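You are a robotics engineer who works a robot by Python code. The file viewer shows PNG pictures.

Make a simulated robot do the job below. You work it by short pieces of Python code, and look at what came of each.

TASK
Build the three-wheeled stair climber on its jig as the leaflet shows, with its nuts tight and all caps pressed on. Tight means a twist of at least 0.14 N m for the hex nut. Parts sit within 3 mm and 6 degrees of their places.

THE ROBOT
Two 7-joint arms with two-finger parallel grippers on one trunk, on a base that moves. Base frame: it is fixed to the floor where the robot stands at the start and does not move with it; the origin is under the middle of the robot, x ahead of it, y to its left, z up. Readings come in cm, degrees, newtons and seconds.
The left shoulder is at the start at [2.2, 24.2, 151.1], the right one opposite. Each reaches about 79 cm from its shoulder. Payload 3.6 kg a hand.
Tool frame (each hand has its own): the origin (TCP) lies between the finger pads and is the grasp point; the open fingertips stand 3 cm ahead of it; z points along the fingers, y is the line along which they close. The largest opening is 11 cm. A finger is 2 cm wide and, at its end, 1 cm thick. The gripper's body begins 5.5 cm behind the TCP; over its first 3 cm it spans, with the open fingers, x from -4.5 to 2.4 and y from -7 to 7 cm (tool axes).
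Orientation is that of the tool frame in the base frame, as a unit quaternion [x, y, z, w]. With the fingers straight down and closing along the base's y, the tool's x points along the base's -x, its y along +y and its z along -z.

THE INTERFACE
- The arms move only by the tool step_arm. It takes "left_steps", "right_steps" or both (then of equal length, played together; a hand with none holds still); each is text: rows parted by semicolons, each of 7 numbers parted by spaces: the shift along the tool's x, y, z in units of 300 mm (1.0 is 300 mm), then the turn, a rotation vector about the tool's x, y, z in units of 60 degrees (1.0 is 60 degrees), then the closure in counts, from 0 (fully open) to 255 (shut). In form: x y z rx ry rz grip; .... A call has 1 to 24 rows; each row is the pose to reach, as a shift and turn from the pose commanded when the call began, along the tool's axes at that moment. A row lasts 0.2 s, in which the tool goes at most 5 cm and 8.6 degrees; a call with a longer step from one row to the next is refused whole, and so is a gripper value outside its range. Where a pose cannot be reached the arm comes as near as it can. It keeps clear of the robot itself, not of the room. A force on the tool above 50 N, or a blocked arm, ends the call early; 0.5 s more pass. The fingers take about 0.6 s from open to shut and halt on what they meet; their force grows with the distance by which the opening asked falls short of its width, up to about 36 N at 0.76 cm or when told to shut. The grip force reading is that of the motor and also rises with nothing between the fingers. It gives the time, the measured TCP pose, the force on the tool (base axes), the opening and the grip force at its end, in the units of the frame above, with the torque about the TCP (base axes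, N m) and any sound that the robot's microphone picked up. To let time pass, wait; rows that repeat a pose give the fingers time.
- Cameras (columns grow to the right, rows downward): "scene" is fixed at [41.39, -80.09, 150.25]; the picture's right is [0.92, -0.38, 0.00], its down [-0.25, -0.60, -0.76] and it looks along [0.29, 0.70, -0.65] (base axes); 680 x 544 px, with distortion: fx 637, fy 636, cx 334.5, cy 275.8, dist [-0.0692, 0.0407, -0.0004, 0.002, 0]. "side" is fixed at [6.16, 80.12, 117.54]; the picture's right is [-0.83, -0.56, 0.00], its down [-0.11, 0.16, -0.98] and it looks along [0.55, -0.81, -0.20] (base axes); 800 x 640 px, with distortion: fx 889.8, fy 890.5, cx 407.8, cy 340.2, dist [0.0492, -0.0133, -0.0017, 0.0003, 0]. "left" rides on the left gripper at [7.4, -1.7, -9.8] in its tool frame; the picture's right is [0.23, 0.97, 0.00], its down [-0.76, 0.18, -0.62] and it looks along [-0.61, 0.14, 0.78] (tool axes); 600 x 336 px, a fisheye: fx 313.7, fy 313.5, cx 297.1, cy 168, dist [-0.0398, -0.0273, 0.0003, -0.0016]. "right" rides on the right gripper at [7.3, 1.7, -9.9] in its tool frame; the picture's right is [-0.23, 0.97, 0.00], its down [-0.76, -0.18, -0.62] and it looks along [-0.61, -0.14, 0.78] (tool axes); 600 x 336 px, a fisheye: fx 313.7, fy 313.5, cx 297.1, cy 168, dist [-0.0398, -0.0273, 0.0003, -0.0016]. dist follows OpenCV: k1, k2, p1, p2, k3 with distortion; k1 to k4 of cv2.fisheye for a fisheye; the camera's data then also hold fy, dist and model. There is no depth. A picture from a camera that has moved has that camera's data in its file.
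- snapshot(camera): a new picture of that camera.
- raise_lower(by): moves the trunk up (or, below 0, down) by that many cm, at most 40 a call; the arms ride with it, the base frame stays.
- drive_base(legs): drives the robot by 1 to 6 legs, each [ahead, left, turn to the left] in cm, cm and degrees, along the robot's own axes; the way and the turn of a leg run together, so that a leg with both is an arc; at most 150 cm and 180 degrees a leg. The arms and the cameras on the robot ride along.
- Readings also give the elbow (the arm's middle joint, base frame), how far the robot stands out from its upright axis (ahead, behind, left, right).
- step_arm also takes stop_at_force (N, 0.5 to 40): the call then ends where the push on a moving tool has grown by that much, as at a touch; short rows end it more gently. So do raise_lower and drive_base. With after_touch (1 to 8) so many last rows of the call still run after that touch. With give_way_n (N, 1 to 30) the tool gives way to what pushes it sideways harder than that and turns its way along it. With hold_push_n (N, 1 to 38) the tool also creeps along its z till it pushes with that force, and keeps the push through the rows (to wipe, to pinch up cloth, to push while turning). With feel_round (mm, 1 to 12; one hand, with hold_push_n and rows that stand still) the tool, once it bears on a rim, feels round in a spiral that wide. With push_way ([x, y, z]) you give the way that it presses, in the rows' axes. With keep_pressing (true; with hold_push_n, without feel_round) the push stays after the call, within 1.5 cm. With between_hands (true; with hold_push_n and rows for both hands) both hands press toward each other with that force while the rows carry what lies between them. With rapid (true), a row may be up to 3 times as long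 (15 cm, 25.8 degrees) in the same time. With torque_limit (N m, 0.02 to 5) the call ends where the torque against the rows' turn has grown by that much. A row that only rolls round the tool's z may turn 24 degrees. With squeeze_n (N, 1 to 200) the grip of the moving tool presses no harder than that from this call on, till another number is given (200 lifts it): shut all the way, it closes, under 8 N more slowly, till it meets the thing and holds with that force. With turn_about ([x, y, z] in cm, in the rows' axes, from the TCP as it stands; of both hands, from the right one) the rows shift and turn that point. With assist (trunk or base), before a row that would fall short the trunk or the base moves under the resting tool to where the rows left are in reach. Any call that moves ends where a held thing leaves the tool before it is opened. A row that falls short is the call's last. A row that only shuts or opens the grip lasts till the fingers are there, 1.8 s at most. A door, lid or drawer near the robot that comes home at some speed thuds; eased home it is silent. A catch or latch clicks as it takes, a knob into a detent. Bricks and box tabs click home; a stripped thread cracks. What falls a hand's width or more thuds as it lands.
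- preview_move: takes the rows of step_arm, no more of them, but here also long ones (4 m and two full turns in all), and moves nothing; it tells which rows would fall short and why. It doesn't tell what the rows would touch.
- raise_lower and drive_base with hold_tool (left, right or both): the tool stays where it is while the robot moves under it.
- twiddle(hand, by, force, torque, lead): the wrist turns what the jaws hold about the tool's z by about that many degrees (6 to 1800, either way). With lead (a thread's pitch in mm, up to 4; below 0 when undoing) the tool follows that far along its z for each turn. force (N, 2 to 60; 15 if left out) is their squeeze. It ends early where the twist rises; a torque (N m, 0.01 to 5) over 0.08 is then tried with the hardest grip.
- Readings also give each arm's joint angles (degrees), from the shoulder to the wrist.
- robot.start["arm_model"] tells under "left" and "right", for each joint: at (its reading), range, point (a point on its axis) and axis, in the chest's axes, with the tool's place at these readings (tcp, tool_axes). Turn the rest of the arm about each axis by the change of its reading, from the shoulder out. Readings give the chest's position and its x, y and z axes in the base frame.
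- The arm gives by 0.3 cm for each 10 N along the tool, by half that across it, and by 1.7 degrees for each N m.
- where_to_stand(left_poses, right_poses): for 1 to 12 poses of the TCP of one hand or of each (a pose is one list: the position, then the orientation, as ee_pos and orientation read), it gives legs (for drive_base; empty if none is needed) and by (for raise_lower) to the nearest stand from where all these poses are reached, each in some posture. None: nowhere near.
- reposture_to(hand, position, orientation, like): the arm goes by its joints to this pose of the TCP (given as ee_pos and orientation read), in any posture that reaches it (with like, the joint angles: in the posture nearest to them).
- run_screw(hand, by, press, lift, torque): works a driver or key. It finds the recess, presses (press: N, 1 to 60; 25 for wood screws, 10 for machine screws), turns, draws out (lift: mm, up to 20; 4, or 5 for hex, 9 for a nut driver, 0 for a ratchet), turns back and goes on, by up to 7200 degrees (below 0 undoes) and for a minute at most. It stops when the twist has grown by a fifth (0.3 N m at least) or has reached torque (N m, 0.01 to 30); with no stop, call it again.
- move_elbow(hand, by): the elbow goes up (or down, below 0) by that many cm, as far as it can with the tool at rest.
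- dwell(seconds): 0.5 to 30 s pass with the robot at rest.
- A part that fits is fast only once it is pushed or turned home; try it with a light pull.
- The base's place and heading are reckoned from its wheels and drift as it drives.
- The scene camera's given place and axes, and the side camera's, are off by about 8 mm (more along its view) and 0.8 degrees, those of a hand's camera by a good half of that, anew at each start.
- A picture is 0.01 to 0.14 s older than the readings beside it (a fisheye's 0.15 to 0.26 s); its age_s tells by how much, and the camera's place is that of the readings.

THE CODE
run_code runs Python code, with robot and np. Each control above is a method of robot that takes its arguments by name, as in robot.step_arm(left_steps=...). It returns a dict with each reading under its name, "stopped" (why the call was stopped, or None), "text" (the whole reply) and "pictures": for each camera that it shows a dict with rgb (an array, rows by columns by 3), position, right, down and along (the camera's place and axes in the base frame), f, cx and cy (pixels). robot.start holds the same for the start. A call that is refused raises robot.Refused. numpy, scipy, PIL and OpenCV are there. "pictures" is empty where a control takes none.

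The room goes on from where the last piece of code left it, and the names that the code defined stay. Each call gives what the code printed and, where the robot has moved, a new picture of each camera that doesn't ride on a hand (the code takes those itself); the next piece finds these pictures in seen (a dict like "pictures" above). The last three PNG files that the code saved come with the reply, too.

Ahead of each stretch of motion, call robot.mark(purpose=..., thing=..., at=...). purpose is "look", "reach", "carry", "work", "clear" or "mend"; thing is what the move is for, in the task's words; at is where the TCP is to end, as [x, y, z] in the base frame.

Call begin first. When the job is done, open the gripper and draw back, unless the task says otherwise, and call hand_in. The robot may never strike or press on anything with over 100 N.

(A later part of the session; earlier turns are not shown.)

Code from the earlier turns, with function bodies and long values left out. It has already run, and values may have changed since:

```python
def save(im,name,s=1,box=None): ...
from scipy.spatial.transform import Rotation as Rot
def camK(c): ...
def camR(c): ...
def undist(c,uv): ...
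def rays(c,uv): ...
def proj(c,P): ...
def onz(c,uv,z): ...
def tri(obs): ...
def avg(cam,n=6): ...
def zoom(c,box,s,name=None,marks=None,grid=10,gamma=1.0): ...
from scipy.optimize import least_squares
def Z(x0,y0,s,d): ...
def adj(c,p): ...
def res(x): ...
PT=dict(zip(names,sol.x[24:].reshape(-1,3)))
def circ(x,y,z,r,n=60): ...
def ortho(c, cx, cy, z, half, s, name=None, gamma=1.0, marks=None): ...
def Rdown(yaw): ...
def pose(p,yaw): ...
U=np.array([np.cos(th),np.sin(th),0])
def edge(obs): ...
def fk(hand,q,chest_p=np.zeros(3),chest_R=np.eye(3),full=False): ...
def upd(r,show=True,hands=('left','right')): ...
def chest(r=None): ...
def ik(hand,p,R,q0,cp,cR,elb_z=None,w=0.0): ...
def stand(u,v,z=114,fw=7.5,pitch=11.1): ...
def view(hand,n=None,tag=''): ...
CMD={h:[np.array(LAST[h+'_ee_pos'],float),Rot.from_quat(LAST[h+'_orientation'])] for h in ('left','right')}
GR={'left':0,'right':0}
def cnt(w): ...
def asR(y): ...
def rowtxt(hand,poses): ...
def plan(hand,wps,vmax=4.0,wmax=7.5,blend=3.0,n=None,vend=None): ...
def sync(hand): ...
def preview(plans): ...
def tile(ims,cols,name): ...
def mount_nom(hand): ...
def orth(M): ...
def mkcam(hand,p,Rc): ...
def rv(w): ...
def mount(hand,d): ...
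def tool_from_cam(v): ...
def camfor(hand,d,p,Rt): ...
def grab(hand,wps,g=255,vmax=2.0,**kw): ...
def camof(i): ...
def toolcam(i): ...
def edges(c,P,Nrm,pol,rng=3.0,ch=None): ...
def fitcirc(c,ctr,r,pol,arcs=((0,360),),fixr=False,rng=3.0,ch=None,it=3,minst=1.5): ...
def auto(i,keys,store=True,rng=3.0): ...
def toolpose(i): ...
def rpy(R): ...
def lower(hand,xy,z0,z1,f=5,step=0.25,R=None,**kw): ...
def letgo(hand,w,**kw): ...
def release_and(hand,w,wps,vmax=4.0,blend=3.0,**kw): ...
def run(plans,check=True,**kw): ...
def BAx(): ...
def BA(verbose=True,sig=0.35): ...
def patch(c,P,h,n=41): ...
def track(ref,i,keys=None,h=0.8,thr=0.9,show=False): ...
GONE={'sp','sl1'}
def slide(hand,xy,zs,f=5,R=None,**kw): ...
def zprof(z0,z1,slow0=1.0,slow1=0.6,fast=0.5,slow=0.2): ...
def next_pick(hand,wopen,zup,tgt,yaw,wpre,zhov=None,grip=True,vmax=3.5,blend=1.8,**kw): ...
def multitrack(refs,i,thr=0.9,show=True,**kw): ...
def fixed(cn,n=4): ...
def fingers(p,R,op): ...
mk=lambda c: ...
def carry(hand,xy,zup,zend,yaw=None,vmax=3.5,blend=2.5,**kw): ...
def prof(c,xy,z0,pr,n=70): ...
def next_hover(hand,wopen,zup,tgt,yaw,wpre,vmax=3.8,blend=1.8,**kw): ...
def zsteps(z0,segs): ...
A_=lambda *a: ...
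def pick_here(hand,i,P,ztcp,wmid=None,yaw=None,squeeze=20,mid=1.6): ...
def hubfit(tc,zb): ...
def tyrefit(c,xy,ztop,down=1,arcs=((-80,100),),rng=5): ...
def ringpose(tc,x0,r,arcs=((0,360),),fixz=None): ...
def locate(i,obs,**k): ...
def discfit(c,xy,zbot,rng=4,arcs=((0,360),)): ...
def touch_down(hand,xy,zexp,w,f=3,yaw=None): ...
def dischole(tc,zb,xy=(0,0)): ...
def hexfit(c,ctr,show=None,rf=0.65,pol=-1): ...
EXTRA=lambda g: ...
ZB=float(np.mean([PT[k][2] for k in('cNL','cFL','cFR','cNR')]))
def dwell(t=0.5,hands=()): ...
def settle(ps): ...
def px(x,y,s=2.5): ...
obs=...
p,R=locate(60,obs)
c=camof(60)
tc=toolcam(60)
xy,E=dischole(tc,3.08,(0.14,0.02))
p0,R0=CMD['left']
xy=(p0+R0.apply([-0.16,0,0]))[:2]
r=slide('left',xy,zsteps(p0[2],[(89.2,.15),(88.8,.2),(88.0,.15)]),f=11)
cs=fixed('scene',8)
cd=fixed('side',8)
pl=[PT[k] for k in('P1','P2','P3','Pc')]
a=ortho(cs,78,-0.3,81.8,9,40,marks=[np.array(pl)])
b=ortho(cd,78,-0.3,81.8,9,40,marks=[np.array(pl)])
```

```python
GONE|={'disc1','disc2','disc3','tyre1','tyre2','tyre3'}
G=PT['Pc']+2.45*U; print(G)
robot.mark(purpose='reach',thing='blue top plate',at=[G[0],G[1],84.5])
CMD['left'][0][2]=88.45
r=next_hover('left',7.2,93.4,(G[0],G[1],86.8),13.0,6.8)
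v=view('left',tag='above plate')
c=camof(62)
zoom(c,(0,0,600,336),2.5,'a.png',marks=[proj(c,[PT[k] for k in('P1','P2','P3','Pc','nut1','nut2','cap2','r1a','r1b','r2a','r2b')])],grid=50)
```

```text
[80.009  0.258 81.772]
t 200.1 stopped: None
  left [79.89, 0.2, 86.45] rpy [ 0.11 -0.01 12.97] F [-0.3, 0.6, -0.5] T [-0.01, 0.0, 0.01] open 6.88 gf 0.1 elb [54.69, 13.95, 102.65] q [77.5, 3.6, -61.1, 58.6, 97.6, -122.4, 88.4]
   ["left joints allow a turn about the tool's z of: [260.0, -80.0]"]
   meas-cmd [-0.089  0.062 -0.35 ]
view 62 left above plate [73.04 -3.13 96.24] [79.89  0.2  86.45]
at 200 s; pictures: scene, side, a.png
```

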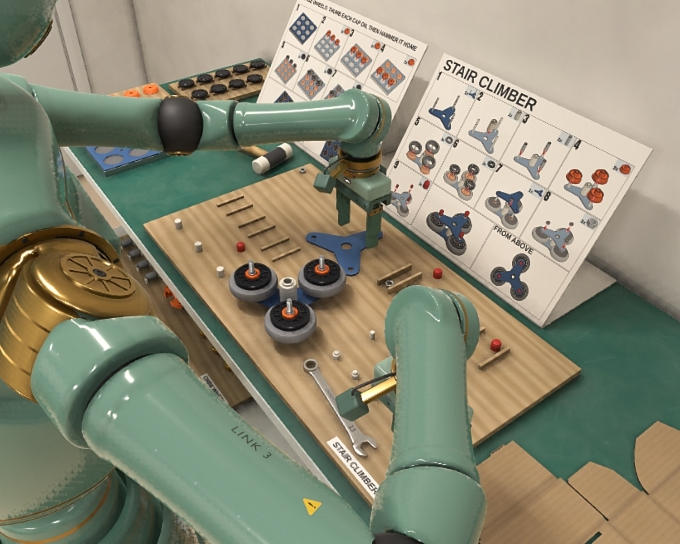

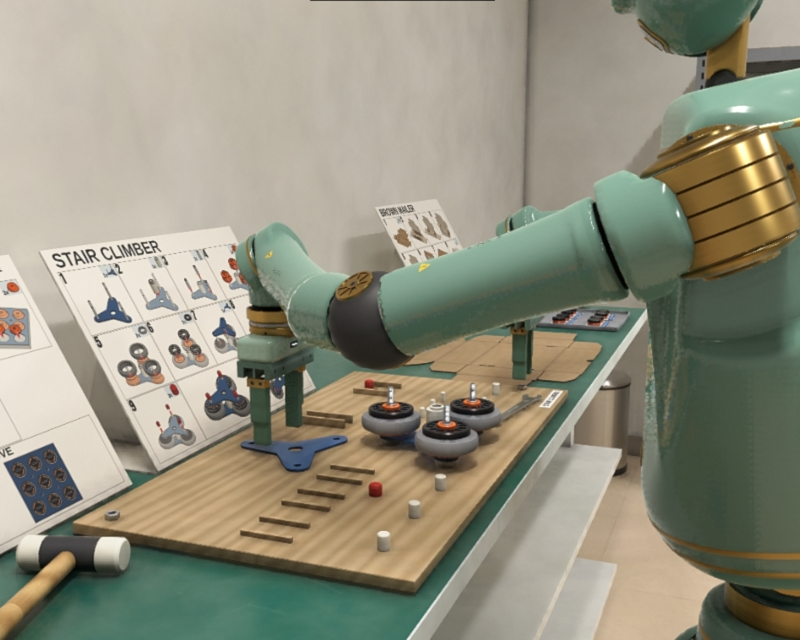

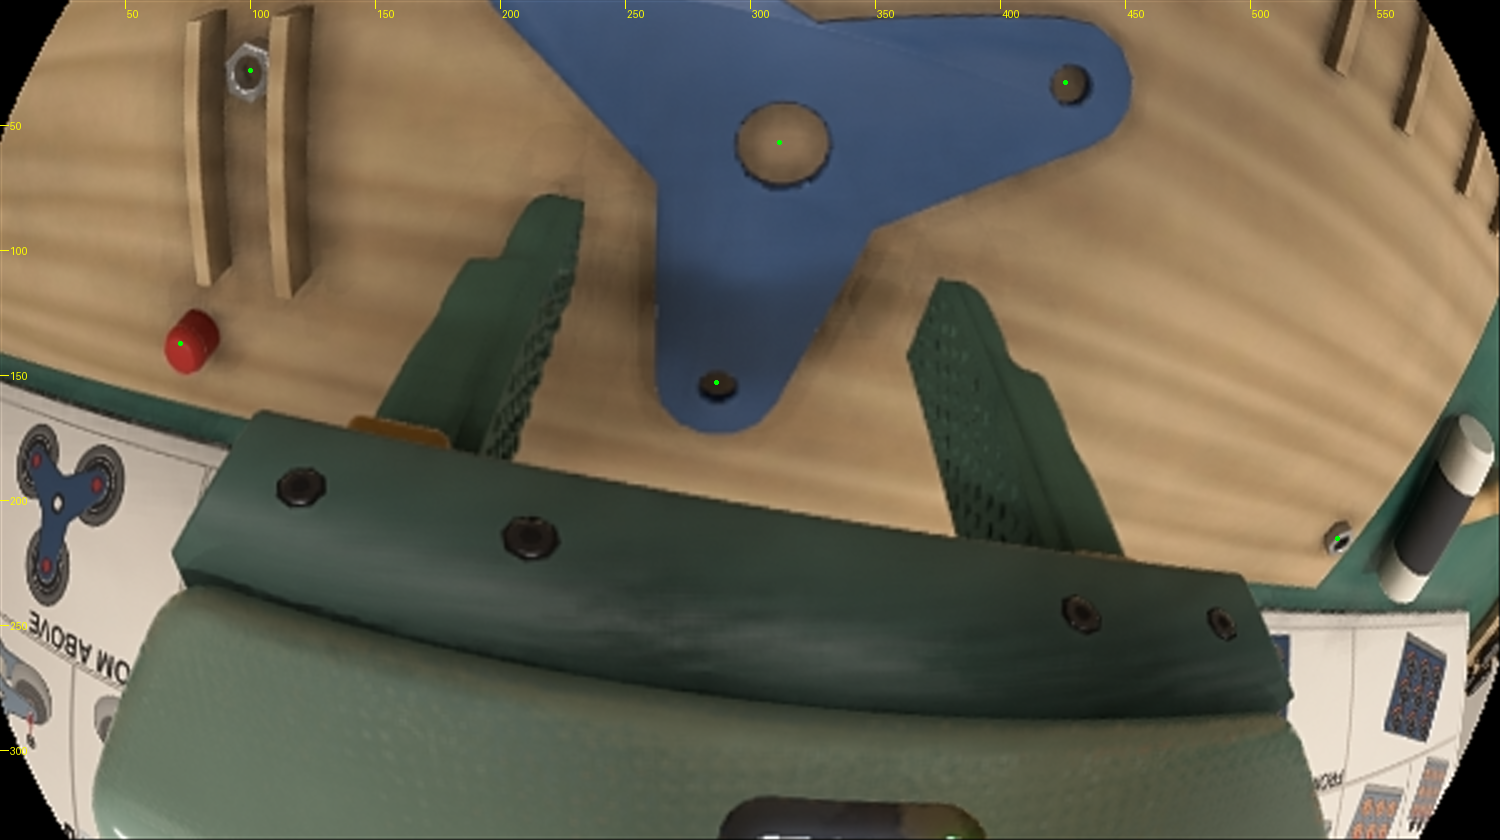

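```python
CMD['left'][0][2]=86.35
c=camof(62)
PCH=[-1,0,1.3]
F={}
for k,r_ in(('P1',.44),('P2',.44),('Pc',.96)):
    F[k]=fitcirc(c,PT[k],r_,1,ch=PCH,rng=4); print(k,F[k]['p'],round(F[k]['r'],3),round(F[k]['res'],2),F[k]['n'],F[k]['uv'])
obs={k:F[k]['uv'] for k in F}
obs['nut1']=px(1340,540); obs['nut2']=px(247,72)
p,R=locate(62,obs)
c=camof(62)
for k in obs: print(k,np.round(proj(c,PT[k])[0]-obs[k],2), R.T@(onz(c,obs[k],PT[k][2])[0]-p))
for nm,q in(('notchL',px(657,183)),('notchR',px(873,230))): print(nm,R.T@(onz(c,q,81.8)[0]-p))
ims=[zoom(c,(F[k]['uv'][0]-25,F[k]['uv'][1]-25,F[k]['uv'][0]+25,F[k]['uv'][1]+25),9,marks=[F[k]['E'],(F[k]['uv'],(255,0,0))]) for k in F]
tile(ims,3,'a.png')
ortho(c,81,-12,82.05,5,70,'b.png')
```

```text
P1 [73.356  4.358 81.78 ] 0.461 0.12 60 [428.18   33.854]
P2 [83.733  1.213 81.805] 0.448 0.2 60 [286.863 154.433]
Pc [77.635 -0.214 81.772] 0.953 0.22 60 [313.129  57.857]
view 62 n 5 rms 0.74 tool [79.934  0.225 86.261] [ 0.293 -0.213 12.912] tool-cmd [-0.045  0.087 -0.089]
P1 [-0.01 -0.27] [5.505 5.363 4.487]
P2 [ 0.19 -0.12] [-3.806  0.038  4.47 ]
Pc [-0.28 -0.01] [2.389 0.008 4.48 ]
nut1 [-0.05  0.61] [-4.977 25.098  4.392]
nut2 [0.24 0.18] [  2.577 -12.05    4.152]
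notchL [ 1.011 -2.306  4.445]
notchR [1.028 2.334 4.469]
at 200 s; pictures: a.png, b.png
```

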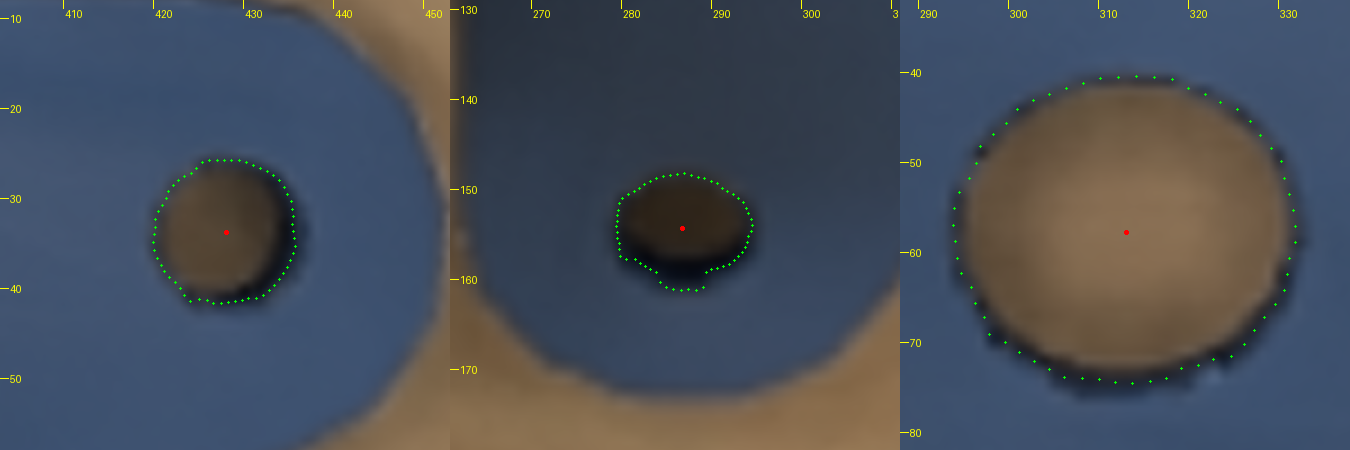

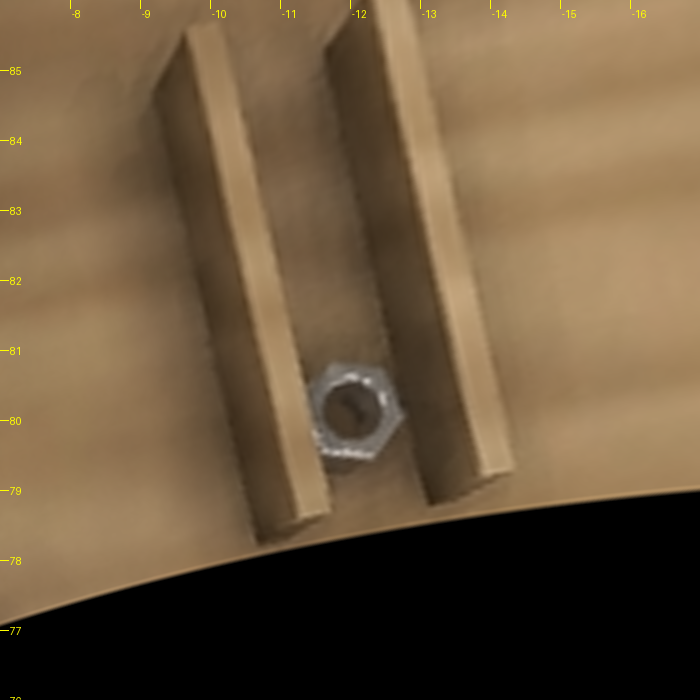

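```python
p0,R0=CMD['left']
xy=(p0+R0.apply([-0.1,0.01,0]))[:2]
r=touch_down('left',xy,ZB+3.0,5.8)
print(CMD['left'][0])
```

```text
t 202.7 stopped: stopped in row 11 (left hand): the force on the tool changed by as much as was asked; the commanded pose now lies on the row's line, as far along as the tool got
  left [79.96, 0.14, 84.48] rpy [ 0.13  0.1  12.97] F [0.5, 0.4, 0.7] T [0.02, 0.05, -0.01] open 5.79 gf 0.0 elb [54.14, 13.45, 102.22] q [76.1, 3.0, -61.3, 56.6, 94.5, -119.2, 85.3]
   ["left joints allow a turn about the tool's z of: [250.0, -90.0]", "stopped in row 11 (left hand): the force on the tool changed by as much as was asked; the commanded pose now lies on the row's line, as far along as the tool got"]
   meas-cmd [-0.114 -0.03   0.42 ]
[80.074  0.17  84.459]
at 203 s; pictures: scene, side
```

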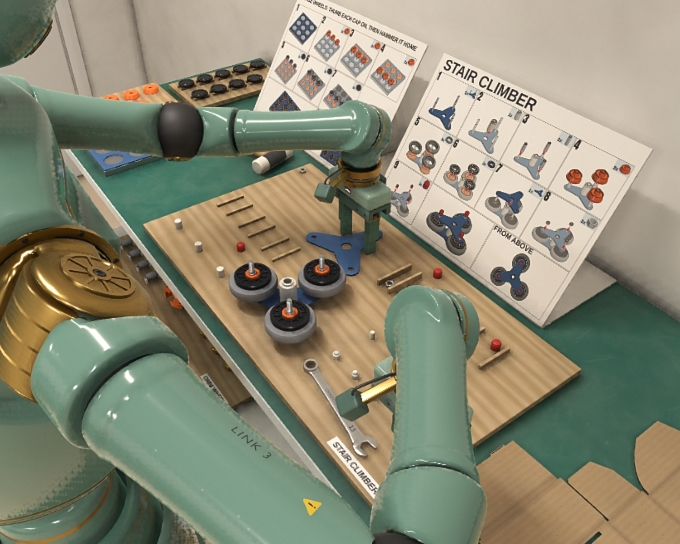

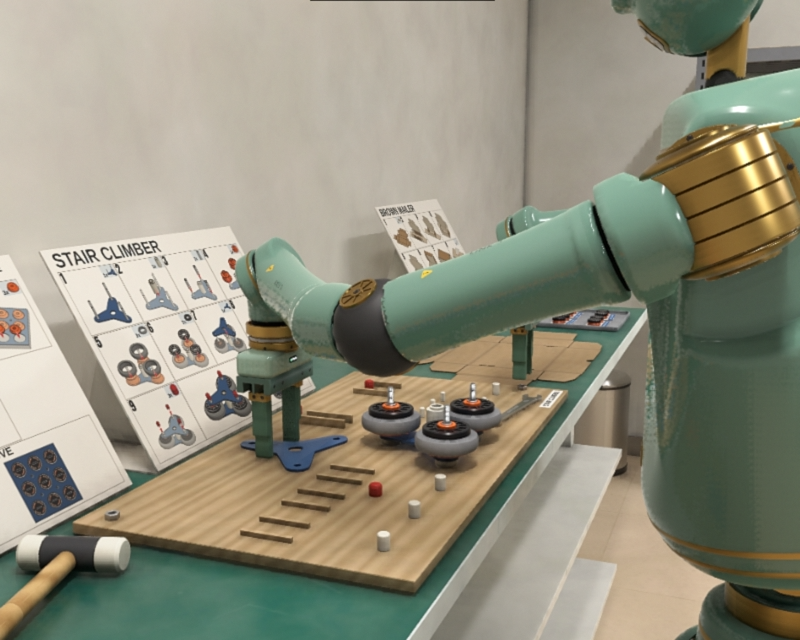

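```python
p0,R0=CMD['left']
r=run({'left':[(p0,R0,255)]},squeeze_n=30)
v=view('left',tag='plate gripped')
def plateholes(i,guess,show='a.png'):
    tc=toolcam(i); F={}
    for k,r_ in(('P1',.45),('P2',.45),('Pc',.96)):
        F[k]=fitcirc(tc,guess[k],r_,1,ch=PCH,rng=5); print(k,F[k]['p'],round(F[k]['r'],3),round(F[k]['res'],2),F[k]['n'],F[k]['uv'])
    ims=[zoom(tc,(F[k]['uv'][0]-25,F[k]['uv'][1]-25,F[k]['uv'][0]+25,F[k]['uv'][1]+25),9,marks=[F[k]['E'],(F[k]['uv'],(255,0,0))]) for k in F]
    tile(ims,3,show); return F
FG=plateholes(63,{'P1':(5.55,5.36,2.6),'P2':(-3.75,0.03,2.6),'Pc':(2.45,0,2.6)})
zoom(camof(63),(0,0,600,336),2.5,'b.png',grid=50)
```

```text
t 203.6 stopped: None
  left [79.97, 0.09, 84.44] rpy [ 0.11 -0.01 12.97] F [-0.2, -0.3, -0.7] T [0.04, 0.0, 0.0] open 4.54 gf 29.1 elb [53.92, 13.46, 102.33] q [76.1, 2.8, -61.3, 56.4, 94.6, -119.2, 85.3]
   ["left joints allow a turn about the tool's z of: [250.0, -90.0]"]
   meas-cmd [-0.104 -0.08  -0.019]
view 63 left plate gripped [73.16 -3.23 94.3 ] [79.97  0.09 84.44]
P1 [5.667 5.311 2.6  ] 0.447 0.12 60 [443.03   41.137]
P2 [-3.72   0.006  2.6  ] 0.474 0.22 60 [285.677 173.325]
Pc [ 2.558 -0.027  2.6  ] 0.942 0.19 60 [315.199  67.455]
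at 204 s; pictures: scene, side, a.png, b.png
```

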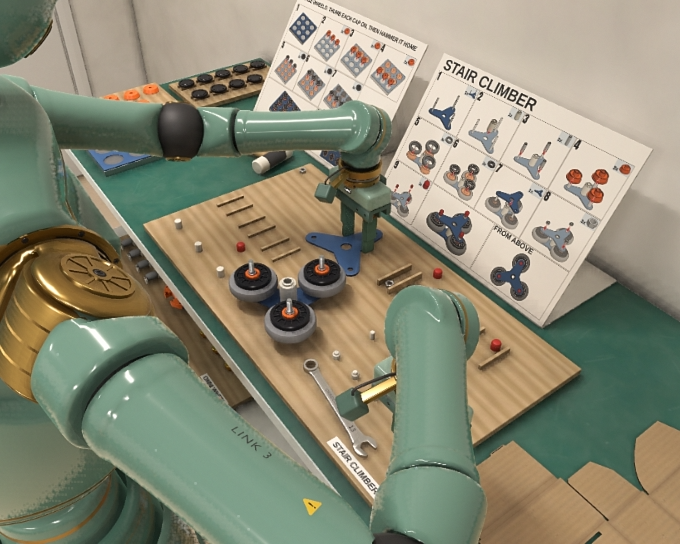

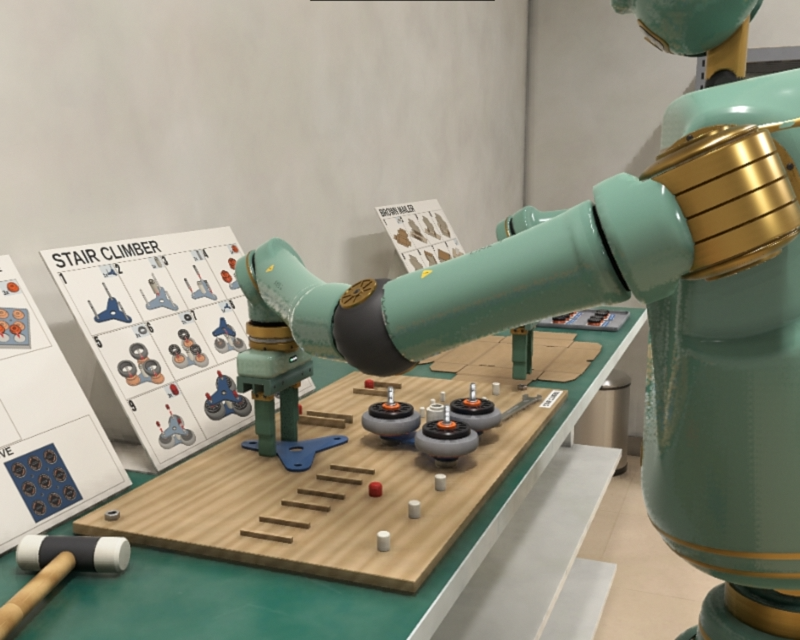

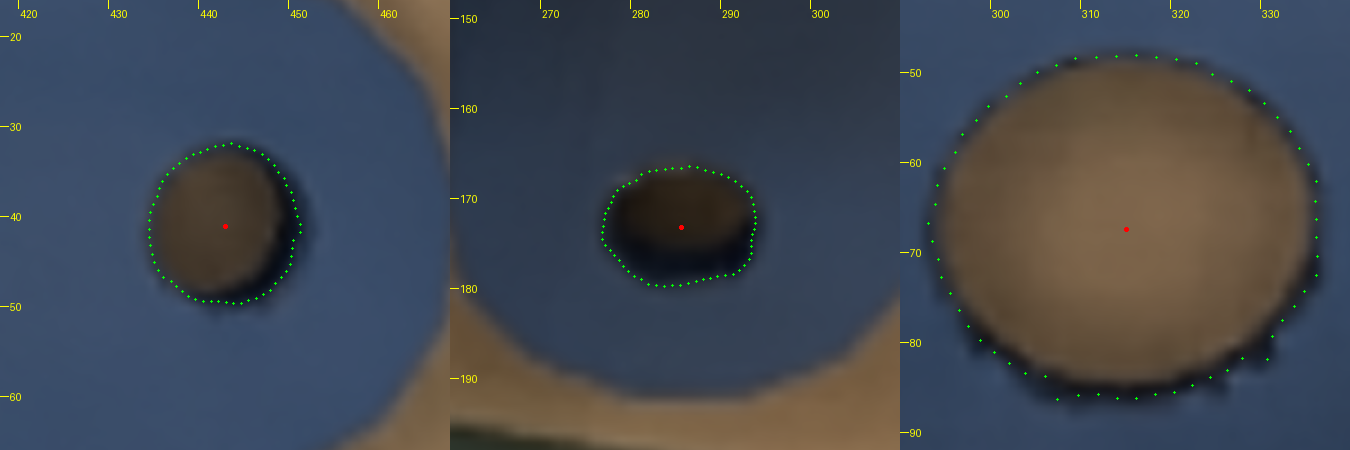

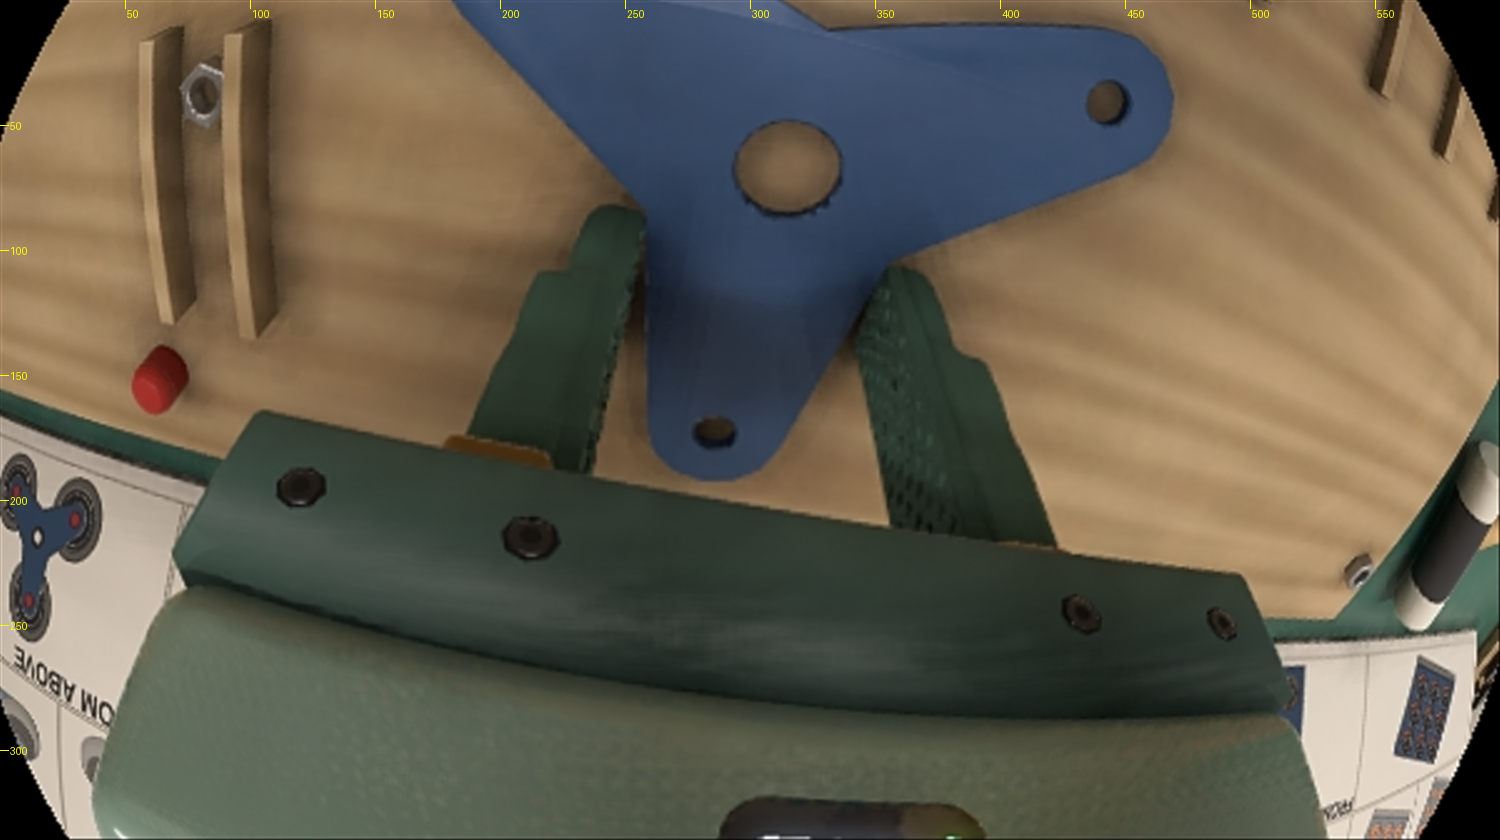

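```python
GONE|={'P1','P2','P3','Pc'}
T=PT['O']-Rdown(12.75).apply([2.55,-0.027,0]); print(T)
xy=T[:2]-np.array([0.0,0.08])
robot.mark(purpose='carry',thing='blue top plate',at=[T[0],T[1],89.8])
r=carry('left',xy,93.8,92.35,yaw=12.75,vmax=3.0,blend=1.5)
v=view('left',tag='plate near bolts')
c=camof(64)
zoom(c,(0,0,600,336),2.5,'b.png',grid=50,marks=[proj(c,[PT[k] for k in('At','Bt','Ct','spT','nut1','nut2','cap2','cap1','r1a','r1b','r2a','r2b','q1','q2','q3')])])
FG2=plateholes(64,{k:FG[k]['p'] for k in FG})
```

```text
[ 65.963 -10.3    82.746]
t 206.0 stopped: stopped in row 10 (left hand): the held thing left the tool; the commanded pose is now the measured one
  left [70.71, -6.61, 93.98] rpy [ 0.18 -0.48 12.86] F [0.0, -0.2, 0.1] T [0.04, -0.02, 0.02] open 1.33 gf 0.1 elb [54.8, 16.65, 106.21] q [85.6, 8.8, -71.9, 88.5, 122.1, -132.4, 123.5]
   ["left joints allow a turn about the tool's z of: [310.0, -100.0]", 'stopped in row 10 (left hand): the held thing left the tool; the commanded pose is now the measured one']
   meas-cmd [4.747 3.77  1.63 ]
view 64 left plate near bolts [ 63.73 -10.26 103.62] [70.71 -6.61 93.98]
P1 [5.352 5.377 2.6  ] 0.674 0.14 14 [441.87   47.357]
Traceback (most recent call last):
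  File "code95", line 9, in <module>
    FG2=plateholes(64,{k:FG[k]['p'] for k in FG})
  File "code94", line 7, in plateholes
    F[k]=fitcirc(tc,guess[k],r_,1,ch=PCH,rng=5); print(k,F[k]['p'],round(F[k]['r'],3),round(F[k]['res'],2),F[k]['n'],F[k]['uv'])
                                                         ~~~~^^^^^
TypeError: 'NoneType' object is not subscriptable
at 206 s; pictures: scene, side, b.png
```

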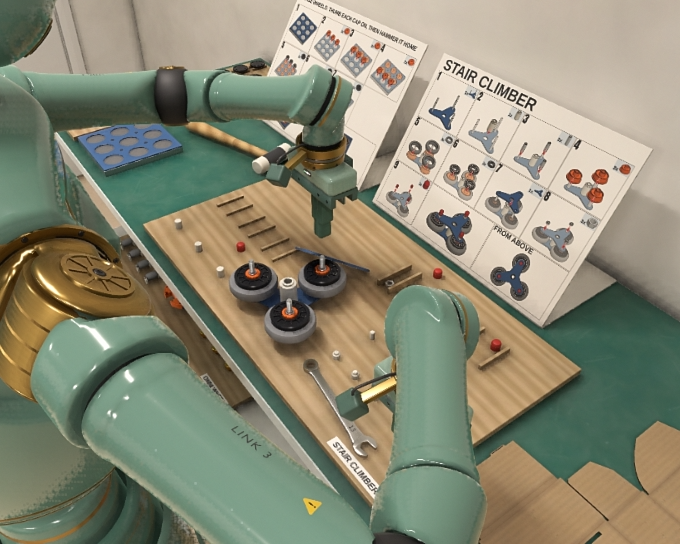

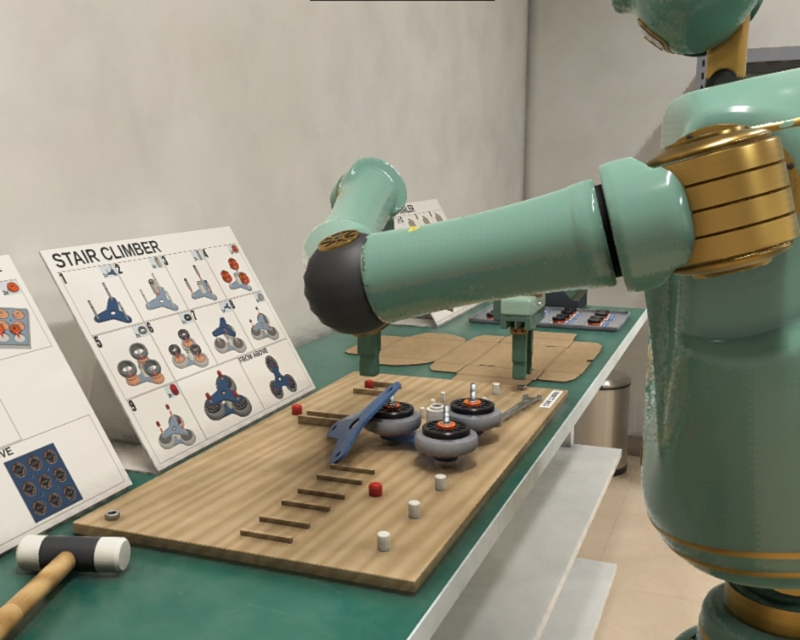

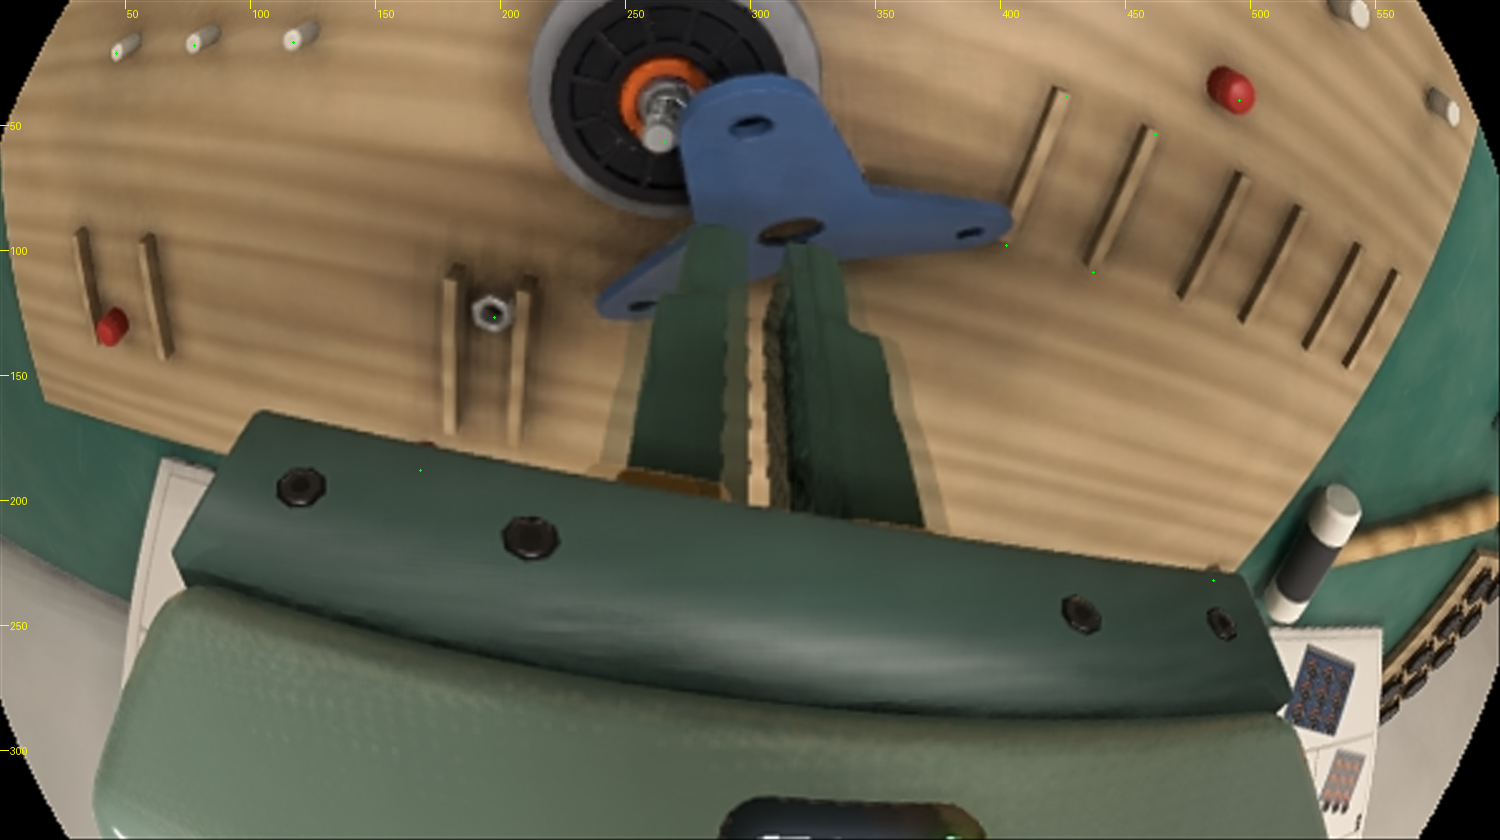

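```python
sync('left'); GR['left']=255
v=view('left',n=12,tag='plate fallen')
cs=fixed('scene',12); cd=fixed('side',12); c=camof(65)
zoom(c,(200,0,440,150),6,'a.png',gamma=0.8)
tile([zoom(cs,(275,230,405,310),6.5,gamma=0.8),zoom(cd,(315,370,435,475),6.5,gamma=0.8)],2,'b.png')
ortho(camof(62),78.5,0.5,81.8,8,55,'c.png')
```

```text
view 65 left plate fallen [ 63.91 -10.16 103.6 ] [70.71 -6.61 93.98]
at 206 s; pictures: a.png, b.png, c.png
```

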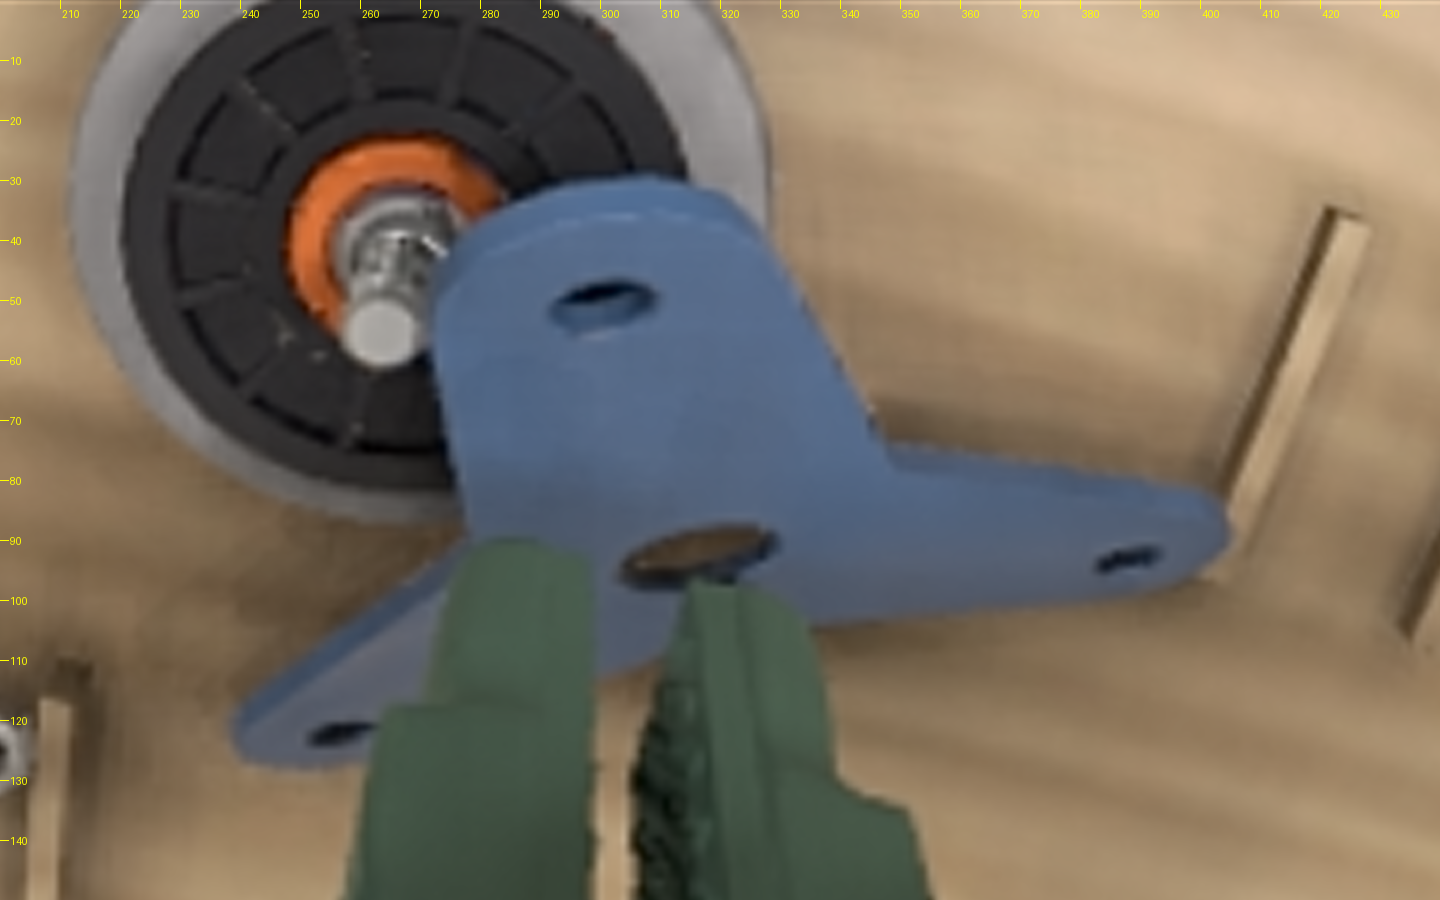

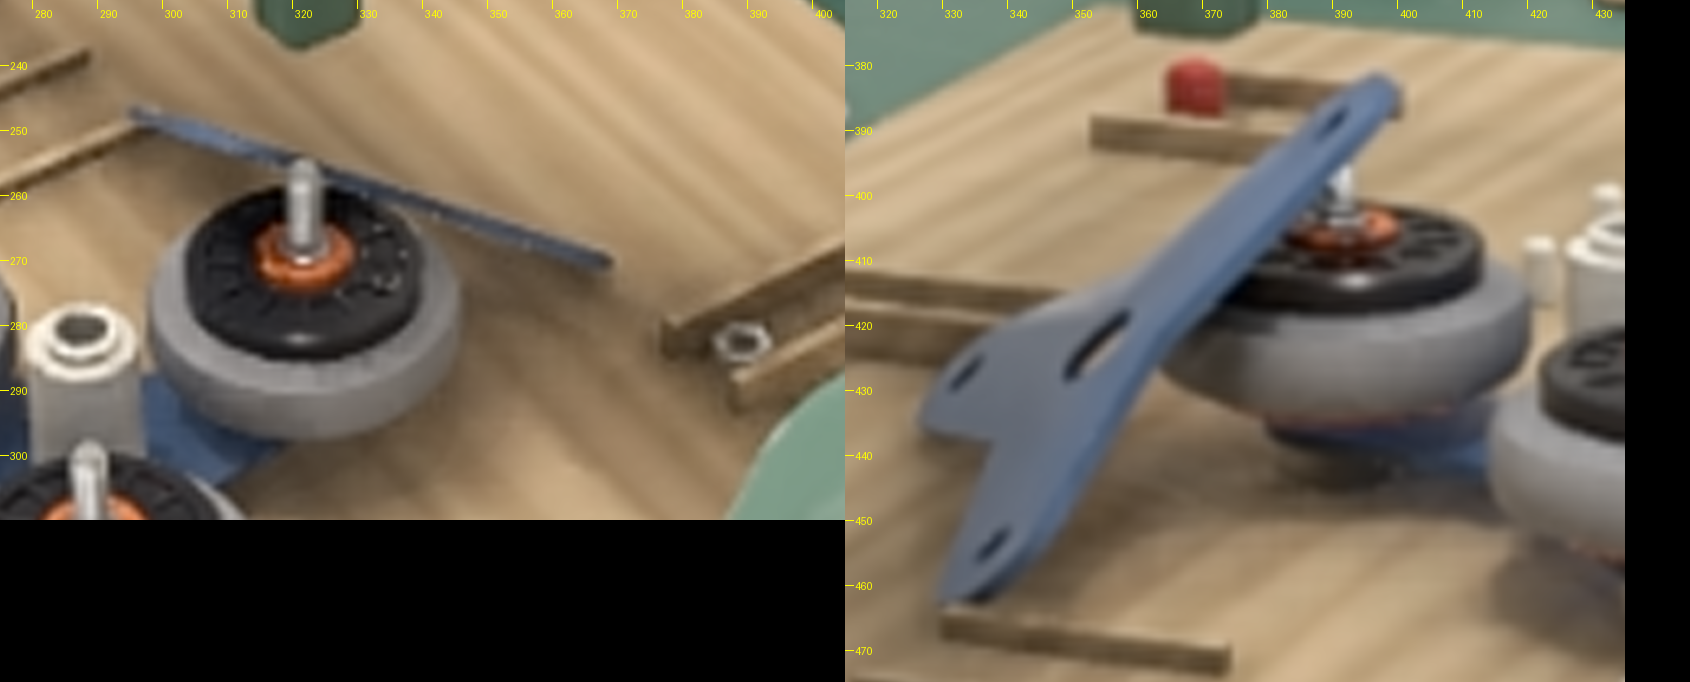

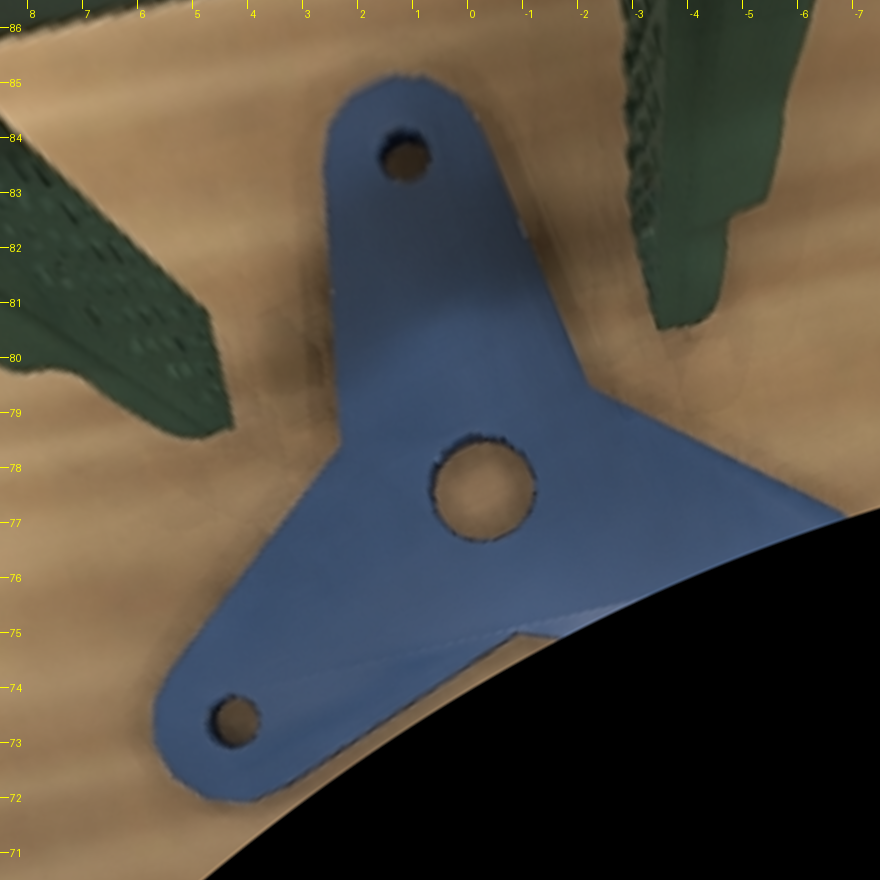

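```python
obs={'Bt':A_(263.4,55.4),'nut2':px(492,312),'q1':px(293,40),'q2':px(195,43),'q3':px(117,52),'r1a':px(1062,93),'r2a':px(1151,130),'r2b':px(1090,266),'cap1':px(1239,97)}
p,R=locate(65,obs); c=camof(65)
for k in obs: print(k,np.round(proj(c,PT[k])[0]-obs[k],2))
HL=np.array([[6.2,0,0],[-3.1,5.369,0],[-3.1,-5.369,0],[0,0,0.]])
def outline(n=10):
    pts=[]
    for a in(0,120,240):
        Rz=Rot.from_euler('z',a,degrees=True)
        t=np.radians(np.linspace(-80,80,17)); arc=np.c_[6.2+1.5*np.cos(t),1.5*np.sin(t),0*t]
        N0=A_(1.35,-2.338,0); N1=A_(1.35,2.338,0)
        s=np.linspace(0,1,n,endpoint=False)[:,None]
        pts.append(Rz.apply(np.vstack([N0+(arc[0]-N0)*s,arc[:-1],arc[-1]+(N1-arc[-1])*s])))
    return np.vstack(pts)
OL=outline()
uvL=np.array([[300.3,51.3],[256.5,122.3],[388,93],[316.5,92.8]]); uvS=np.array([[390,388.8],[333.5,427.3],[337.8,453.8],[354,423]])
for k in range(4): print(tri([(c,uvL[k]),(cd,uvS[k])]))
Q=np.array([tri([(c,uvL[k]),(cd,uvS[k])])[0] for k in range(4)])
Rr,_=Rot.align_vectors(Q-Q.mean(0),HL)
def f(x):
    P=Rot.from_rotvec(x[3:]).apply(HL)+x[:3]
    return np.r_[(proj(c,P)-uvL).ravel(),(proj(cd,P)-uvS).ravel()]
s=least_squares(f,np.r_[Q.mean(0),Rr.as_rotvec()]); PLp=s.x[:3]; PLR=Rot.from_rotvec(s.x[3:])
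print(np.round(s.fun,1)); print(PLp,PLR.as_matrix()); n=PLR.as_matrix()[:,2]
print('tilt',np.degrees(np.arccos(n[2])),'az',np.degrees(np.arctan2(n[1],n[0])))
top=PLR.apply(OL)+PLp; bot=top-0.4*n
print('holes',PLR.apply(HL)+PLp); print('lowest',bot[30:75][bot[30:75,2].argmin()],bot[75:][bot[75:,2].argmin()],'highest',top[top[:,2].argmax()])
zoom(c,(200,0,440,150),6,'a.png',gamma=0.8,marks=[proj(c,top),(proj(c,bot),(255,0,0))])
tile([zoom(cs,(275,230,405,310),6.5,gamma=0.8,marks=[proj(cs,top)]),zoom(cd,(315,370,435,475),6.5,gamma=0.8,marks=[proj(cd,top),(proj(cd,bot),(255,0,0))])],2,'b.png')
```

```text
view 65 n 9 rms 1.44 tool [70.701 -6.699 93.964] [ 0.16  -0.326 12.81 ] tool-cmd [-0.009 -0.089 -0.016]
Bt [ 0.03 -1.  ]
nut2 [0.05 0.69]
q1 [-0.02 -0.08]
q2 [-0.28  0.15]
q3 [ 0.23 -0.06]
r1a [ 0.3  -0.21]
r2a [0.24 0.29]
r2b [-0.03  1.07]
cap1 [-1.24 -0.13]
(array([68.446, -7.891, 89.109]), [array([-0. , -0.4]), array([-0.1, -0. ])])
(array([77.213, -7.423, 82.733]), [array([-0. , -0.1]), array([-0.1, -0. ])])
(array([70.069,  0.682, 82.754]), [array([0. , 0.1]), array([0., 0.])])
(array([71.878, -4.889, 84.863]), [array([-0. , -0.3]), array([-0.1, -0.1])])
[-0.  -0.1  0.3 -0.2 -0.2 -0.   0.   0.1 -0.3  0.2  0.2 -0.3  0.1 -0.1 -0.3 -0.2]
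[71.9   -4.878 84.874] [[-0.553  0.66   0.508]
 [-0.484 -0.751  0.449]
 [ 0.678  0.002  0.735]]
tilt 42.655738010885806 az 41.445728197810624
holes [[68.469 -7.881 89.075]
 [77.159 -7.409 82.785]
 [70.071  0.657 82.762]
 [71.9   -4.878 84.874]]
lowest [77.787 -6.862 81.475] [70.697  1.204 81.451] highest [67.639 -8.607 90.092]
at 206 s; pictures: a.png, b.png
```

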